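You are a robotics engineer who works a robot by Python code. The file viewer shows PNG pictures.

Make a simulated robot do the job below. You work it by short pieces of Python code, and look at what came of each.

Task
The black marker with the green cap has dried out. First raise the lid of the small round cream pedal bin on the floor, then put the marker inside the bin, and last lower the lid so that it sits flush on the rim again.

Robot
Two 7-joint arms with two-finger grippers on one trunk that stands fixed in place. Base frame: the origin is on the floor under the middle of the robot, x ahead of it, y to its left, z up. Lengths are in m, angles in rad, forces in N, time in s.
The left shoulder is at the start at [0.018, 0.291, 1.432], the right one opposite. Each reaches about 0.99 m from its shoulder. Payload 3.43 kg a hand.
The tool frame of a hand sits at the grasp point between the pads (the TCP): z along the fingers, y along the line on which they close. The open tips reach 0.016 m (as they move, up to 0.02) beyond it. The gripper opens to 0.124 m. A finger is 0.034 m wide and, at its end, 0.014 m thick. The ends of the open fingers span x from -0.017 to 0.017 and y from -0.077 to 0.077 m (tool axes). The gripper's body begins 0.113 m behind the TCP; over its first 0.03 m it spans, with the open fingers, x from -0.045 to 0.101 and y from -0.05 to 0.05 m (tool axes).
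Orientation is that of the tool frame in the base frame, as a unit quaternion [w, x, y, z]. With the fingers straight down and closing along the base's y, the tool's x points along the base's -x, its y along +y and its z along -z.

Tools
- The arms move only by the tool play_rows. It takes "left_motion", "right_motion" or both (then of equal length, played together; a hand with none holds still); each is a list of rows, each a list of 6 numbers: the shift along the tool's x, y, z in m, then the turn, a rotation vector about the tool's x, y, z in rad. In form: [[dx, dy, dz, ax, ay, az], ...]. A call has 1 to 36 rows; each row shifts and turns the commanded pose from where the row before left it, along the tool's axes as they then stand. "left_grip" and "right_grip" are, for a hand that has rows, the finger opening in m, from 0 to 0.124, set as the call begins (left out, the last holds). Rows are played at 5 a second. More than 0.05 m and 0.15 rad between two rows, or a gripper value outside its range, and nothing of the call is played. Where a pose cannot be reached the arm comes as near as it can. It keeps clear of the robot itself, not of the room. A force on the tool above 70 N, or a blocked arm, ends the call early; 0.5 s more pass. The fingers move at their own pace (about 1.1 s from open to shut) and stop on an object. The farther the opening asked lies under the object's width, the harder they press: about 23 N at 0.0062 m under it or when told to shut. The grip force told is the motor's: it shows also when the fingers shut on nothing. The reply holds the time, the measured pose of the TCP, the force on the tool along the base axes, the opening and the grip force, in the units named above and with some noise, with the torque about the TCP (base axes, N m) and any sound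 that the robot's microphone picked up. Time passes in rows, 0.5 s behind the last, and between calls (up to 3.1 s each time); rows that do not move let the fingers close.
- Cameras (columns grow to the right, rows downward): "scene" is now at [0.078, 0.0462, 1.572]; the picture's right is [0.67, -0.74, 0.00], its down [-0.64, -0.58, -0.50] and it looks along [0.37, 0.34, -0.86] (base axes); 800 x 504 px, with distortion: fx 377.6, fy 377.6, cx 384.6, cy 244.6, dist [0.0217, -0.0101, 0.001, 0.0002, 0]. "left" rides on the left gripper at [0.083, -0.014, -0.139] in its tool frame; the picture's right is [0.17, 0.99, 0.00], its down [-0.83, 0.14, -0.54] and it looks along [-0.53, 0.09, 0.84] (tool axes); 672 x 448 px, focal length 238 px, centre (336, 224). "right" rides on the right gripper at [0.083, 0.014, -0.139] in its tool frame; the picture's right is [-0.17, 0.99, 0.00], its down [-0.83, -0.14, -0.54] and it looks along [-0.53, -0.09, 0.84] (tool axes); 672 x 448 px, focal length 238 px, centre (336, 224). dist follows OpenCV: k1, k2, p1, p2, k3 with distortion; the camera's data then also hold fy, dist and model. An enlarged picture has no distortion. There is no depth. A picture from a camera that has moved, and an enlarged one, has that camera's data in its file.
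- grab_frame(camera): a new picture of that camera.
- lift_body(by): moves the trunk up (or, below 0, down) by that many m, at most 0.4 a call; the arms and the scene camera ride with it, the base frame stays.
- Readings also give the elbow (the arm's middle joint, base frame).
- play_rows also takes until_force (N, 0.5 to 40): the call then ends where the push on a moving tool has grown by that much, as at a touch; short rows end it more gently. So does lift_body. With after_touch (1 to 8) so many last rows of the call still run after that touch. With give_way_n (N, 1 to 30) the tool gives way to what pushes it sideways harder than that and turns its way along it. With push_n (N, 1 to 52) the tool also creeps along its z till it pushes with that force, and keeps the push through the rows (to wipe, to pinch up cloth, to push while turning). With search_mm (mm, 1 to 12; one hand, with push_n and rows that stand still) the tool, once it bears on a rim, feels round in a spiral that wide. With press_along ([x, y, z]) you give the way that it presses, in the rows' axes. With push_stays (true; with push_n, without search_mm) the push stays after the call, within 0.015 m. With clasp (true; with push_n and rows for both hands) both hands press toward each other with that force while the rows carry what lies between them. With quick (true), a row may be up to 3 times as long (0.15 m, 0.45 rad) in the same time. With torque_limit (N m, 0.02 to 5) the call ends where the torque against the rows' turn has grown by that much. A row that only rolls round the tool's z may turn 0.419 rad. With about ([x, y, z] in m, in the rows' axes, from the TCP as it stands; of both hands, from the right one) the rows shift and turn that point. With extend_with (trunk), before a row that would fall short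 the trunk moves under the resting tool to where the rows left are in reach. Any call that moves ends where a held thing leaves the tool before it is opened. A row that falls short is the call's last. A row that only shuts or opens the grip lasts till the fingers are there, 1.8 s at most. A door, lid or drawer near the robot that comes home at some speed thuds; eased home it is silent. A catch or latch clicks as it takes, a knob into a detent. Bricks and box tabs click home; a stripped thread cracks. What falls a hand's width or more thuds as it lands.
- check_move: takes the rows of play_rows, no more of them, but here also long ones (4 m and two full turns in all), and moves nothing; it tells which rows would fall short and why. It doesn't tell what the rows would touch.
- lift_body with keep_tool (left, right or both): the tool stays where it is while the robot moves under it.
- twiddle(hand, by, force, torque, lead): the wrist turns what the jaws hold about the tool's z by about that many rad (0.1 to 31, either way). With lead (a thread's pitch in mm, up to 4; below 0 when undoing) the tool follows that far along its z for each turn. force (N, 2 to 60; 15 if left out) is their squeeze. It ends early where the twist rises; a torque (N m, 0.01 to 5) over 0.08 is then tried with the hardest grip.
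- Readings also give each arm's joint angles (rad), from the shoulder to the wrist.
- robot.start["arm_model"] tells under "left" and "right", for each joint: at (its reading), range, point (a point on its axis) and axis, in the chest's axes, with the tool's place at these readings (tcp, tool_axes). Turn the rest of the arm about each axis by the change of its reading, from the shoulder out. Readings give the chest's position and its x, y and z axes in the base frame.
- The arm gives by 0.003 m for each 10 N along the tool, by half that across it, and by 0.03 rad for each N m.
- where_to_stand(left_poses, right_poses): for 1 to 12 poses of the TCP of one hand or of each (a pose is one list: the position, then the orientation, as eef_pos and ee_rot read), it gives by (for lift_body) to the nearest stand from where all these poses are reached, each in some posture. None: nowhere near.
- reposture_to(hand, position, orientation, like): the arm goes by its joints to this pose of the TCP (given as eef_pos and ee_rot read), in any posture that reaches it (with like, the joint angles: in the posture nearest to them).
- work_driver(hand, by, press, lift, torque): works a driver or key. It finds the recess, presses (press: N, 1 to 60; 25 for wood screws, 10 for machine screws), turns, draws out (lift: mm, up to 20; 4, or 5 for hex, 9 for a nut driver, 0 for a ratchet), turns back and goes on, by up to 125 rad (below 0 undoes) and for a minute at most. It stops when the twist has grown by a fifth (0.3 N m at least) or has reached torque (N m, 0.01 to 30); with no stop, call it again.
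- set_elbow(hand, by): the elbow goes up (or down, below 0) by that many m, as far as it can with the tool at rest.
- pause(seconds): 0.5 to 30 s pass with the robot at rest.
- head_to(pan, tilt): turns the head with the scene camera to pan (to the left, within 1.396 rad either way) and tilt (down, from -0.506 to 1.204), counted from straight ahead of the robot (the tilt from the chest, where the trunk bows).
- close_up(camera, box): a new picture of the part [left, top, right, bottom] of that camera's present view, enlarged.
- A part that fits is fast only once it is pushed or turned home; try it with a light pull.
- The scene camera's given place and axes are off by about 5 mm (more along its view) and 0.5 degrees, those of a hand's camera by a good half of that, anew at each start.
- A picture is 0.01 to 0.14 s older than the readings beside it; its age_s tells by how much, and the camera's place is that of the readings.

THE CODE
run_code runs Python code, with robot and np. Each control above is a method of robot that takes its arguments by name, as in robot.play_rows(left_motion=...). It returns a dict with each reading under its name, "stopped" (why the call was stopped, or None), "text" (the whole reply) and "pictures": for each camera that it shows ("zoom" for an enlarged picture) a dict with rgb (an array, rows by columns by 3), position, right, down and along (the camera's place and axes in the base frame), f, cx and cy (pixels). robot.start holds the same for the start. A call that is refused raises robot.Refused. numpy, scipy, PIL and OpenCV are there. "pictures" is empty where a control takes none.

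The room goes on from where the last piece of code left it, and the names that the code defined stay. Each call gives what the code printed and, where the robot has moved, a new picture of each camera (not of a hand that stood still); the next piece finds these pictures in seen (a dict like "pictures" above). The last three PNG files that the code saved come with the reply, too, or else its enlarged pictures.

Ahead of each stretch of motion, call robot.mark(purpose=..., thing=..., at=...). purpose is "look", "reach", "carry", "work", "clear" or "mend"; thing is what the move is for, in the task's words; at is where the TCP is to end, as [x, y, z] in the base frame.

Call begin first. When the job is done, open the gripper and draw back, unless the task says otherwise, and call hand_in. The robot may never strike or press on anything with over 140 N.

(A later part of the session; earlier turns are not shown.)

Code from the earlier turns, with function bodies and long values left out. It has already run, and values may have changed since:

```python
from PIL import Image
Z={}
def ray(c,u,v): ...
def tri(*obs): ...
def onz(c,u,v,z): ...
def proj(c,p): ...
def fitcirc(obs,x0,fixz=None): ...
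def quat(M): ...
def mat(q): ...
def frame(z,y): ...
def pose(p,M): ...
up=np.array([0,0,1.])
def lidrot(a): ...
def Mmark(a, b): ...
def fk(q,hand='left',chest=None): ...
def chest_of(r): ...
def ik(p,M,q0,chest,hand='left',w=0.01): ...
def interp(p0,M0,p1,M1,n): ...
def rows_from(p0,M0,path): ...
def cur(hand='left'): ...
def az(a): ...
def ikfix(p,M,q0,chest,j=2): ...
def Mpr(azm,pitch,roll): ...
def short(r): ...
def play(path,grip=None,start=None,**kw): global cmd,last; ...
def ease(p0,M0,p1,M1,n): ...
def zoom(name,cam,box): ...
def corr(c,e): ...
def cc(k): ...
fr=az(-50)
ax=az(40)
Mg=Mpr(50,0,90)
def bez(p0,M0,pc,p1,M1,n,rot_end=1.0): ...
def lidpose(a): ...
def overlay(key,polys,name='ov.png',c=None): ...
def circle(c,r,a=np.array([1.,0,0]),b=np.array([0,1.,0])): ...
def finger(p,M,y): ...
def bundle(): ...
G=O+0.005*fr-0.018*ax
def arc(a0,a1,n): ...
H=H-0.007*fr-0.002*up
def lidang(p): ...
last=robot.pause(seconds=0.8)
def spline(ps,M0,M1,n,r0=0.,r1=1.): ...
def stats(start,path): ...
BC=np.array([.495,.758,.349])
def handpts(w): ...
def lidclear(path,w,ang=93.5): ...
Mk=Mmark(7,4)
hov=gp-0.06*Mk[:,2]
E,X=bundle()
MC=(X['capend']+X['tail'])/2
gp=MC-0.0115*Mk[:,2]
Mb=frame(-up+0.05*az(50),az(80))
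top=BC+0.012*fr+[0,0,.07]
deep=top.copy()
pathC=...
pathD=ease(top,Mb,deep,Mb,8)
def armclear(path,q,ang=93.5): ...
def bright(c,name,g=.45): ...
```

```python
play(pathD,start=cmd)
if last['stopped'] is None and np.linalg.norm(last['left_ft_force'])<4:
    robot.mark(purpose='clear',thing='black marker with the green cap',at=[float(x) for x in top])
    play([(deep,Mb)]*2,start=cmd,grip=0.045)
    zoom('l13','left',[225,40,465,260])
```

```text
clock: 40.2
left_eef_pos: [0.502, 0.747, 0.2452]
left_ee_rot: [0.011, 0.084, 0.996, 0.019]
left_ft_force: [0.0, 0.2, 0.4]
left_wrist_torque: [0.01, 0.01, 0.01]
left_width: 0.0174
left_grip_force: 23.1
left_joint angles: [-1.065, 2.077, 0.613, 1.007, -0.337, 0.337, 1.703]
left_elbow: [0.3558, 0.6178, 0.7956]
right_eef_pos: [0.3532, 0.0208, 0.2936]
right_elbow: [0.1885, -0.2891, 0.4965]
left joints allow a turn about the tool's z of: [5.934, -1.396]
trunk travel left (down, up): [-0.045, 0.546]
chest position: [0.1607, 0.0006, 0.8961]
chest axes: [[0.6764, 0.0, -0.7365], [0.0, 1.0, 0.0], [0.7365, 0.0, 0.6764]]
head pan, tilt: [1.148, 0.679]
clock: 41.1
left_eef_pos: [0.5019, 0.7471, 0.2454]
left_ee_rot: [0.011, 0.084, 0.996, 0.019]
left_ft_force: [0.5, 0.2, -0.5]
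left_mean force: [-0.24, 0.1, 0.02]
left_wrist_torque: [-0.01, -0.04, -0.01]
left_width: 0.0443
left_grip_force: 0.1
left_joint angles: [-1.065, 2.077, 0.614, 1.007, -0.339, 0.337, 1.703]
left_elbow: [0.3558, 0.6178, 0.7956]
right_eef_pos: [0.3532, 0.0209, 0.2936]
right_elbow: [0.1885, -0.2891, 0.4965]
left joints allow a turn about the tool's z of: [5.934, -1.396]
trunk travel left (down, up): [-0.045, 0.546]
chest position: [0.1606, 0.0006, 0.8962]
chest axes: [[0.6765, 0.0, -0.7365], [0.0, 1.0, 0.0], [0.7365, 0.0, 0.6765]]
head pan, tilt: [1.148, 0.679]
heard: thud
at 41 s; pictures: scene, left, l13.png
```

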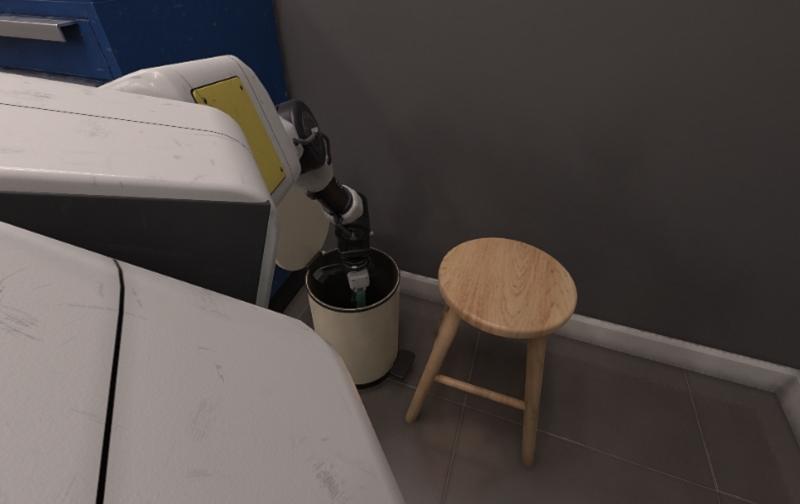

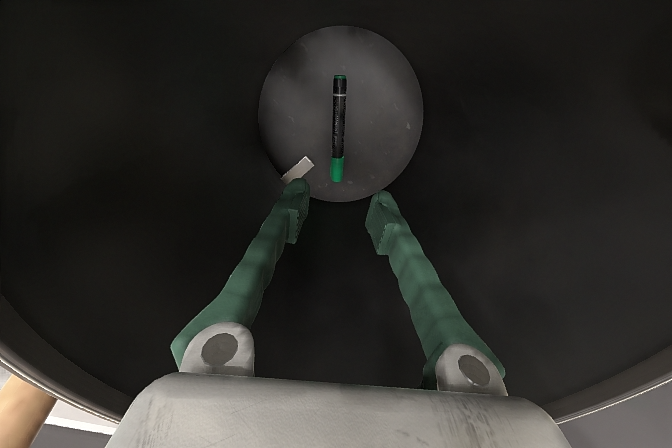

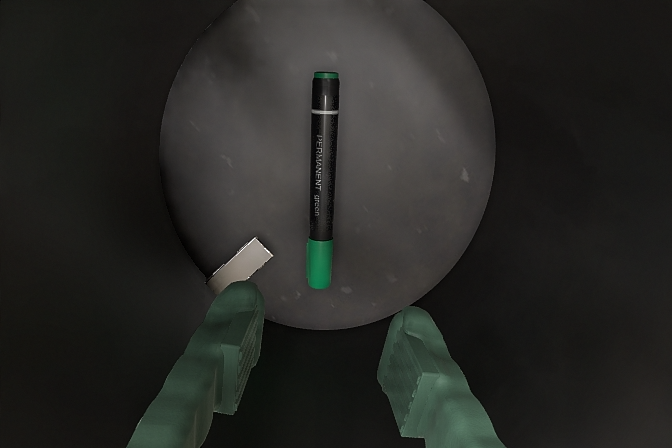

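```python
pO,MO=lidpose(np.radians(93.3))
preO=pO-0.055*MO[:,2]
pathE=spline([deep,deep+[0,0,.08],deep+[0,0,.17],np.array([.475,.75,.56]),preO-0.045*ax+0.035*fr+[0,0,.003],preO],Mb,MO,25,0.33,0.93)
stats((deep,Mb),pathE);print(lidclear(pathE,.045))
cl=[(pO,MO)]+[lidpose(np.radians(a)) for a in np.linspace(84,0,10)]
print(robot.check_move(left_motion=rows_from(deep,Mb,pathE+cl))['text'])
q=armclear(pathE+cl,np.array(last['left_joint angles']))
```

```text
max step 0.028597260368694158 0.1380915806143122
[0.046 0.046 0.047 0.048 0.049 0.05  0.051 0.053 0.055 0.056 0.057 0.063
 0.066 0.071 0.062 0.054 0.055 0.043 0.035 0.037 0.043 0.039 0.032 0.025
 0.021]
every row is in reach
[0.503 0.749 0.255] [-1.02  2.05  0.6   1.04 -0.36  0.32  1.68] 0.0 [0.35 0.62 0.8 ] 0.152
[0.503 0.749 0.269] [-0.97  2.03  0.59  1.09 -0.39  0.31  1.66] 0.0 [0.35 0.63 0.81] 0.153
[0.503 0.749 0.285] [-0.9   2.    0.57  1.13 -0.43  0.29  1.64] 0.0 [0.34 0.63 0.83] 0.154
[0.503 0.749 0.303] [-0.82  1.96  0.56  1.18 -0.49  0.27  1.61] 0.0 [0.33 0.64 0.84] 0.155
[0.503 0.749 0.323] [-0.73  1.93  0.54  1.23 -0.55  0.25  1.57] 0.0 [0.32 0.65 0.86] 0.156
[0.502 0.749 0.346] [-0.63  1.89  0.53  1.28 -0.63  0.23  1.54] 0.0 [0.31 0.65 0.87] 0.157
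[0.502 0.749 0.37 ] [-0.53  1.84  0.52  1.32 -0.72  0.2   1.5 ] 0.0 [0.3  0.66 0.88] 0.158
[0.502 0.749 0.395] [-0.42  1.8   0.52  1.35 -0.83  0.18  1.45] 0.0 [0.28 0.66 0.89] 0.16
[0.503 0.749 0.422] [-0.32  1.76  0.53  1.38 -0.94  0.15  1.41] 0.0 [0.27 0.67 0.89] 0.162
[0.504 0.749 0.45 ] [-0.19  1.6   0.63  1.48 -1.05 -0.    1.39] 0.0 [0.21 0.68 0.87] 0.157
[0.504 0.749 0.478] [-0.14  1.43  0.79  1.59 -1.14 -0.16  1.39] 0.0 [0.16 0.68 0.84] 0.155
[0.501 0.749 0.506] [-0.13  1.28  0.94  1.71 -1.18 -0.26  1.4 ] 0.0 [0.12 0.67 0.82] 0.157
[0.492 0.75  0.533] [-0.12  1.15  1.05  1.83 -1.19 -0.34  1.42] 0.0 [0.08 0.65 0.79] 0.162
[0.477 0.75  0.557] [-0.12  1.02  1.15  1.94 -1.17 -0.39  1.43] 0.0 [0.04 0.63 0.77] 0.169
[0.457 0.751 0.577] [-0.12  0.87  1.22  2.04 -1.12 -0.43  1.41] 0.0 [-0.    0.61  0.74] 0.177
[0.434 0.751 0.593] [-0.1   0.73  1.27  2.12 -1.05 -0.44  1.35] 0.0 [-0.04  0.57  0.71] 0.186
[0.411 0.753 0.605] [-0.08  0.58  1.31  2.18 -0.97 -0.43  1.28] 0.0 [-0.06  0.53  0.69] 0.196
[0.388 0.756 0.616] [-0.04  0.44  1.34  2.22 -0.89 -0.4   1.2 ] 0.0 [-0.08  0.48  0.66] 0.206
[0.366 0.76  0.624] [-0.    0.32  1.37  2.23 -0.82 -0.36  1.12] 0.0 [-0.08  0.44  0.64] 0.215
[0.345 0.766 0.631] [ 0.04  0.23  1.4   2.23 -0.75 -0.3   1.06] 0.0 [-0.08  0.41  0.62] 0.222
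[0.33  0.778 0.636] [ 0.08  0.17  1.41  2.2  -0.7  -0.25  1.01] 0.0 [-0.08  0.39  0.6 ] 0.222
[0.327 0.796 0.637] [ 0.14  0.15  1.41  2.15 -0.64 -0.21  0.96] 0.0 [-0.06  0.38  0.59] 0.21
[0.333 0.811 0.636] [ 0.15  0.18  1.4   2.1  -0.63 -0.21  0.94] 0.0 [-0.05  0.39  0.59] 0.197
[0.338 0.823 0.634] [ 0.17  0.21  1.39  2.07 -0.63 -0.21  0.93] 0.0 [-0.05  0.4   0.59] 0.187
[0.343 0.832 0.633] [ 0.18  0.24  1.38  2.04 -0.62 -0.21  0.93] 0.0 [-0.04  0.41  0.59] 0.178
[0.385 0.866 0.623] [ 0.26  0.34  1.31  1.92 -0.58 -0.25  0.87] 0.0 [-0.01  0.45  0.58] 0.13
[0.414 0.832 0.623] [ 0.29  0.29  1.21  2.03 -0.49 -0.38  0.68] 0.0 [0.   0.43 0.57] 0.136
[0.443 0.798 0.616] [ 0.35  0.23  1.1   2.11 -0.38 -0.48  0.42] 0.0 [0.02 0.41 0.55] 0.154
[0.47  0.765 0.602] [ 0.42  0.15  0.98  2.15 -0.24 -0.54  0.08] 0.0 [0.04 0.38 0.53] 0.179
[0.496 0.734 0.581] [ 0.5   0.05  0.86  2.15 -0.08 -0.53 -0.28] 0.0 [0.07 0.34 0.51] 0.208
[0.519 0.707 0.553] [ 0.55 -0.03  0.76  2.11  0.06 -0.45 -0.62] 0.0 [0.09 0.3  0.5 ] 0.237
[0.539 0.683 0.521] [ 0.58 -0.09  0.67  2.03  0.17 -0.33 -0.88] 0.0 [0.11 0.28 0.5 ] 0.264
[0.555 0.664 0.483] [ 0.6  -0.13  0.6   1.92  0.24 -0.18 -1.09] 0.0 [0.12 0.26 0.5 ] 0.288
[0.567 0.649 0.442] [ 0.63 -0.13  0.54  1.78  0.3  -0.02 -1.25] 0.0 [0.12 0.26 0.5 ] 0.307
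[0.575 0.64  0.399] [ 0.65 -0.12  0.5   1.61  0.36  0.14 -1.37] 0.0 [0.14 0.26 0.5 ] 0.32
[0.578 0.636 0.354] [ 0.69 -0.09  0.48  1.4   0.41  0.31 -1.46] 0.0 [0.15 0.27 0.5 ] 0.33
at 41 s; pictures: scene
```

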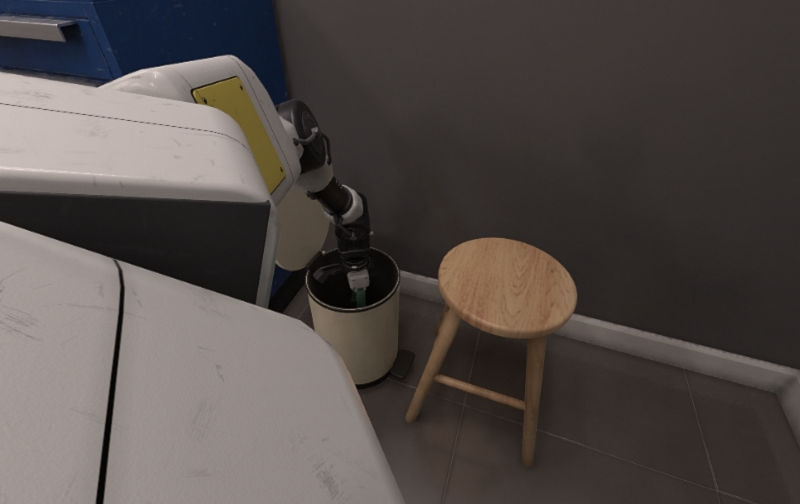

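```python
robot.mark(purpose='reach',thing='lid of the pedal bin',at=[float(x) for x in pO])
play(pathE,start=cmd)
zoom('l14_tab','left',[255,115,435,255])
Ro=lidrot(np.radians(93.5))
tabO=[H+Ro@(X[k]-H) for k in ('ni','no','fo')]
overlay('l14_tab',[tabO],'l14_tab.png')
```

```text
clock: 46.6
left_eef_pos: [0.3452, 0.8307, 0.6343]
left_ee_rot: [0.608, -0.28, 0.716, 0.199]
left_ft_force: [0.1, -0.3, 0.5]
left_wrist_torque: [-0.01, 0.01, 0.01]
left_width: 0.0443
left_grip_force: 0.0
left_joint angles: [0.229, 0.229, 1.421, 2.044, -0.691, -0.241, 0.911]
left_elbow: [-0.0286, 0.4099, 0.5726]
right_eef_pos: [0.3532, 0.0208, 0.2936]
right_elbow: [0.1885, -0.2891, 0.4965]
left joints allow a turn about the tool's z of: [4.189, -2.269]
trunk travel left (down, up): [-0.045, 0.546]
chest position: [0.1605, 0.0005, 0.8965]
chest axes: [[0.6766, 0.0, -0.7363], [0.0, 1.0, 0.0001], [0.7363, -0.0001, 0.6766]]
head pan, tilt: [1.148, 0.679]
at 47 s; pictures: scene, left, l14_tab.png
```

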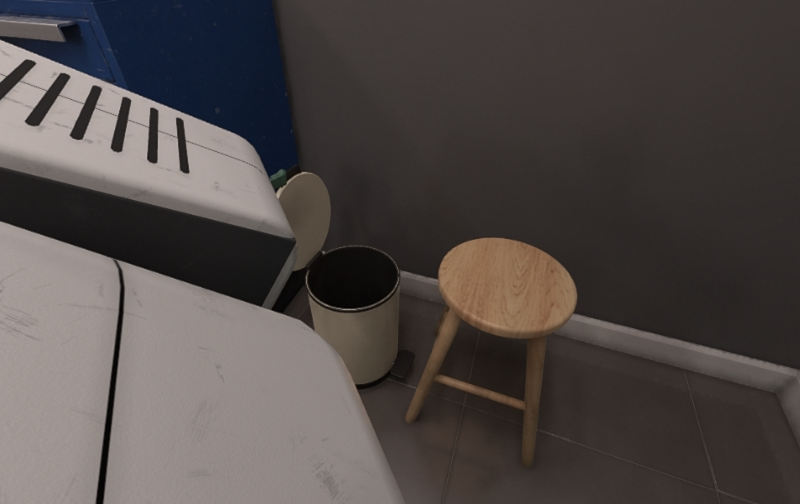

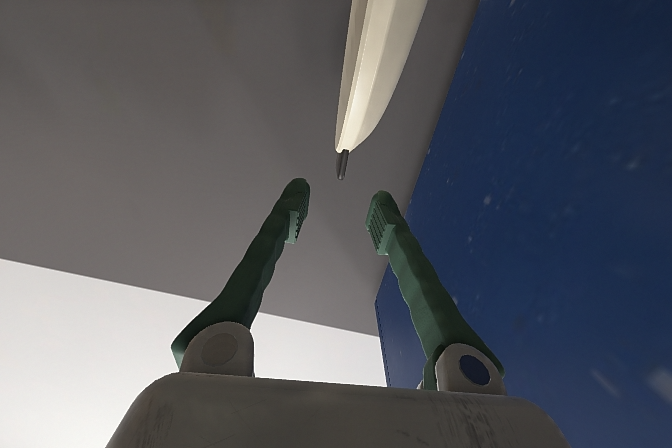

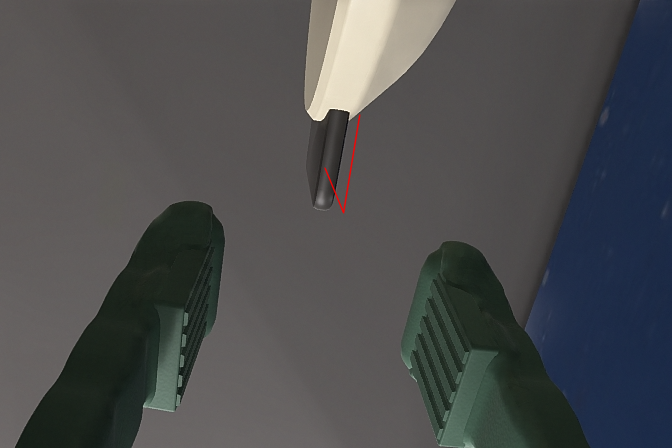

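```python
pO,MO=lidpose(np.radians(93.0))
play(ease(*cmd,pO,MO,5),grip=0.02,start=cmd)
if last['stopped'] is None and np.linalg.norm(last['left_ft_force'])<3:
    robot.mark(purpose='work',thing='lid of the pedal bin',at=[float(x) for x in G])
    path=[lidpose(np.radians(92.8))]+arc(92.8,4,20)+[lidpose(np.radians(a)) for a in (2.6,1.5,0.7,0.2,0.0)]
    stats(cmd,path)
    play(path,grip=0.010,start=cmd)
    zoom('l15_tab','left',[285,155,405,245])
    zoom('s15_bin','scene',[290,235,440,335])
```

```text
clock: 48.0
left_eef_pos: [0.3864, 0.8638, 0.6235]
left_ee_rot: [0.608, -0.282, 0.715, 0.2]
left_ft_force: [-1.0, 0.2, -0.2]
left_wrist_torque: [0.0, 0.0, 0.0]
left_width: 0.0196
left_grip_force: 0.0
left_joint angles: [0.319, 0.326, 1.347, 1.92, -0.654, -0.281, 0.838]
left_elbow: [0.0083, 0.4432, 0.5701]
right_eef_pos: [0.3533, 0.0209, 0.2936]
right_elbow: [0.1918, -0.2901, 0.498]
left joints allow a turn about the tool's z of: [4.538, -2.443]
trunk travel left (down, up): [-0.045, 0.546]
chest position: [0.1609, -0.0002, 0.8966]
chest axes: [[0.6765, 0.0, -0.7364], [-0.0001, 1.0, -0.0001], [0.7364, 0.0001, 0.6765]]
head pan, tilt: [1.148, 0.679]
max step 0.027837863238888046 0.10050792656874727
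clock: 54.1
left_eef_pos: [0.5765, 0.637, 0.3547]
left_ee_rot: [0.237, 0.24, 0.666, 0.665]
left_ft_force: [0.5, 0.3, -0.2]
left_wrist_torque: [0.01, 0.02, 0.03]
left_width: 0.009
left_grip_force: 0.1
left_joint angles: [0.654, 0.037, 0.26, 1.374, 0.648, 0.236, -1.299]
left_elbow: [0.139, 0.3128, 0.4984]
right_eef_pos: [0.3532, 0.0209, 0.2936]
right_elbow: [0.1891, -0.2876, 0.4974]
left joints allow a turn about the tool's z of: [2.094, -0.524]
trunk travel left (down, up): [-0.045, 0.546]
chest position: [0.1596, -0.0008, 0.8982]
chest axes: [[0.6769, 0.0, -0.7361], [0.0, 1.0, 0.0], [0.7361, 0.0, 0.6769]]
head pan, tilt: [1.148, 0.679]
at 54 s; pictures: scene, left, l15_tab.png, s15_bin.png
```

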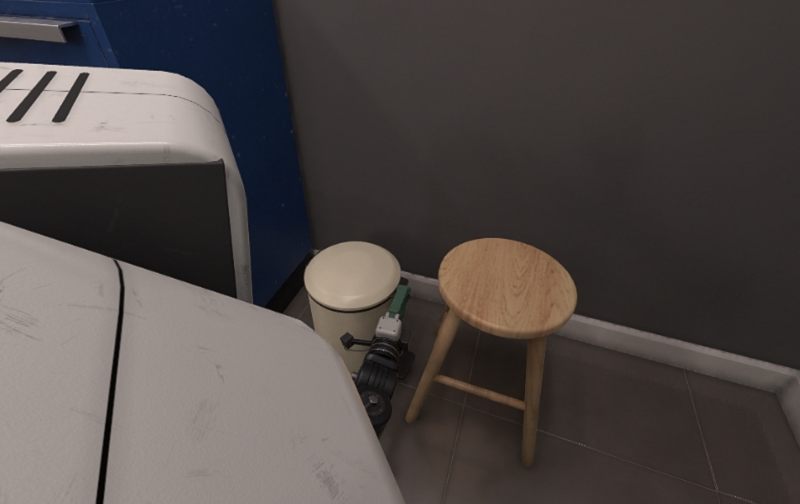

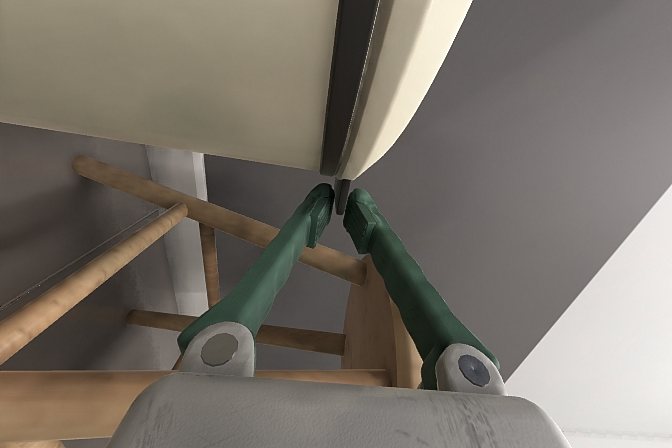

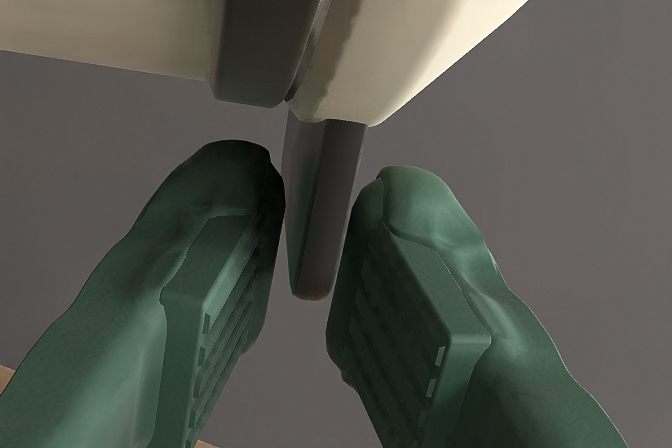

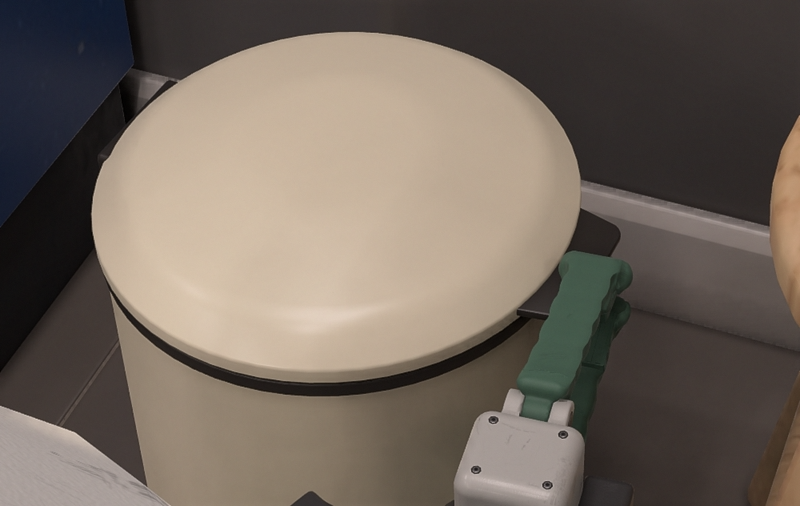

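```python
end=G-0.115*Mg[:,2]+0.045*up;Me=Mpr(48,15,80)
path=spline([G,G-0.03*Mg[:,2],G-0.06*Mg[:,2]+0.004*up,end],Mg,Me,9,0.4,1.0)
stats(cmd,path);print(lidclear(path,.045,0))
t=robot.check_move(left_motion=rows_from(*cmd,path))['text'];print(t)
if 'every' in t:
    robot.mark(purpose='clear',thing='lid of the pedal bin',at=[float(x) for x in end])
    play(path,grip=0.06,start=cmd)
    zoom('s16_bin','scene',[290,235,440,335])
    zoom('l16_bin','left',[250,40,430,180])
    a=Z['s5_bin']['rgb'].astype(float).mean(2);b=Z['s16_bin']['rgb'].astype(float).mean(2)
    Image.fromarray(np.stack([a,b,b],-1).astype(np.uint8)).save('diff.png')
```

```text
max step 0.01857721073255882 0.07531753486200088
[0.003 0.007 0.012 0.021 0.03  0.04  0.05  0.059 0.065]
every row is in reach
clock: 56.4
left_eef_pos: [0.5042, 0.5474, 0.3991]
left_ee_rot: [0.265, 0.218, 0.766, 0.544]
left_ft_force: [-0.2, 0.1, -0.2]
left_wrist_torque: [0.02, 0.02, 0.02]
left_width: 0.0597
left_grip_force: 0.0
left_joint angles: [0.347, -0.072, 0.147, 1.967, 0.663, -0.204, -1.335]
left_elbow: [0.0248, 0.268, 0.5273]
right_eef_pos: [0.3532, 0.0208, 0.2936]
right_elbow: [0.1886, -0.2904, 0.4971]
left joints allow a turn about the tool's z of: [1.745, -0.175]
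trunk travel left (down, up): [-0.045, 0.546]
chest position: [0.1603, -0.001, 0.8973]
chest axes: [[0.6767, 0.0, -0.7363], [0.0, 1.0, 0.0], [0.7363, 0.0, 0.6767]]
head pan, tilt: [1.148, 0.679]
at 56 s; pictures: scene, left, s16_bin.png, l16_bin.png, diff.png
```

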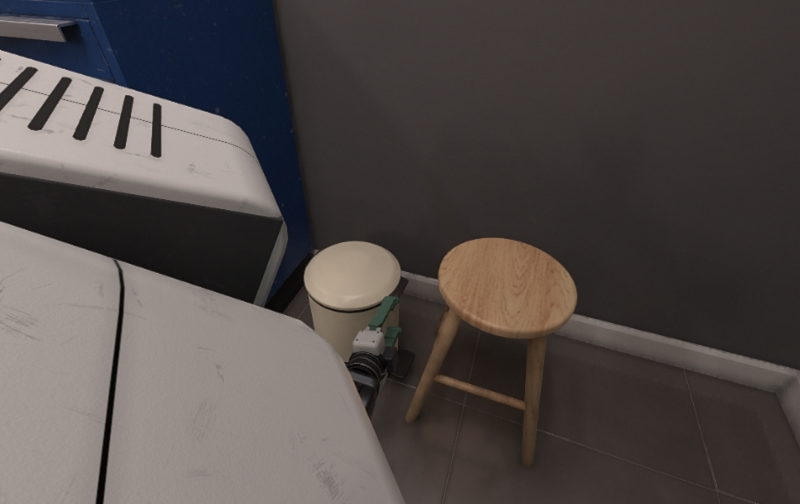

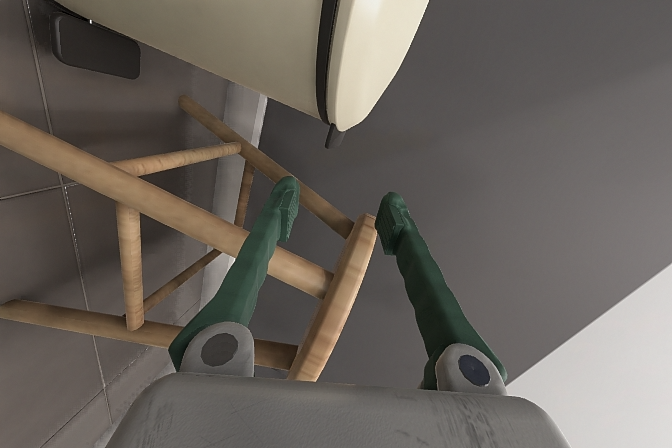

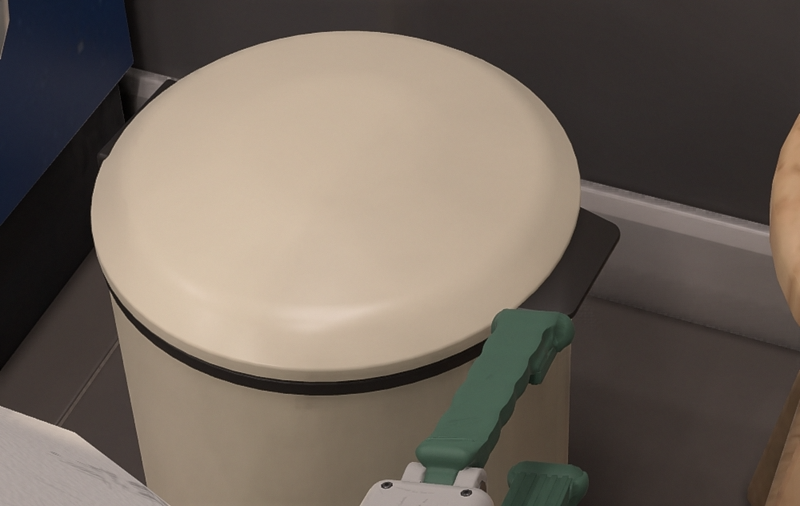

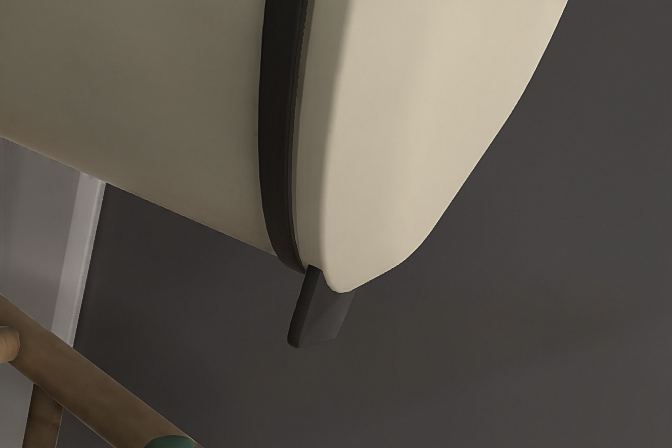

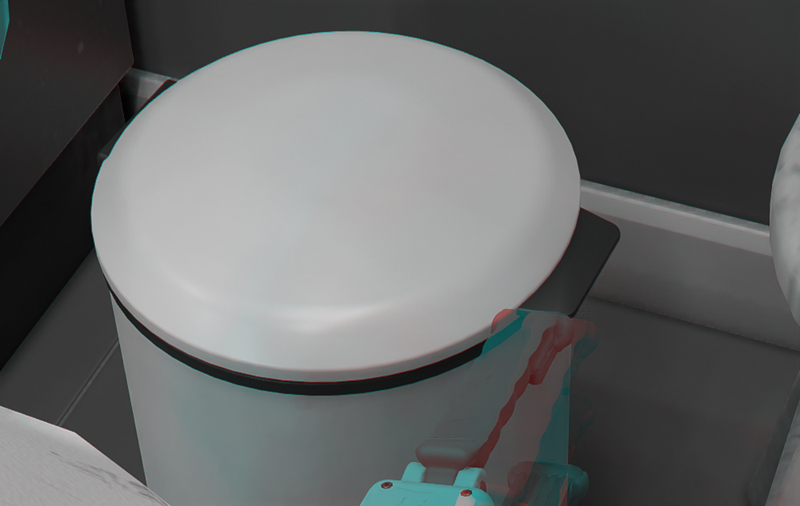

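Request:
hand_in()

```text
Handed in.
```

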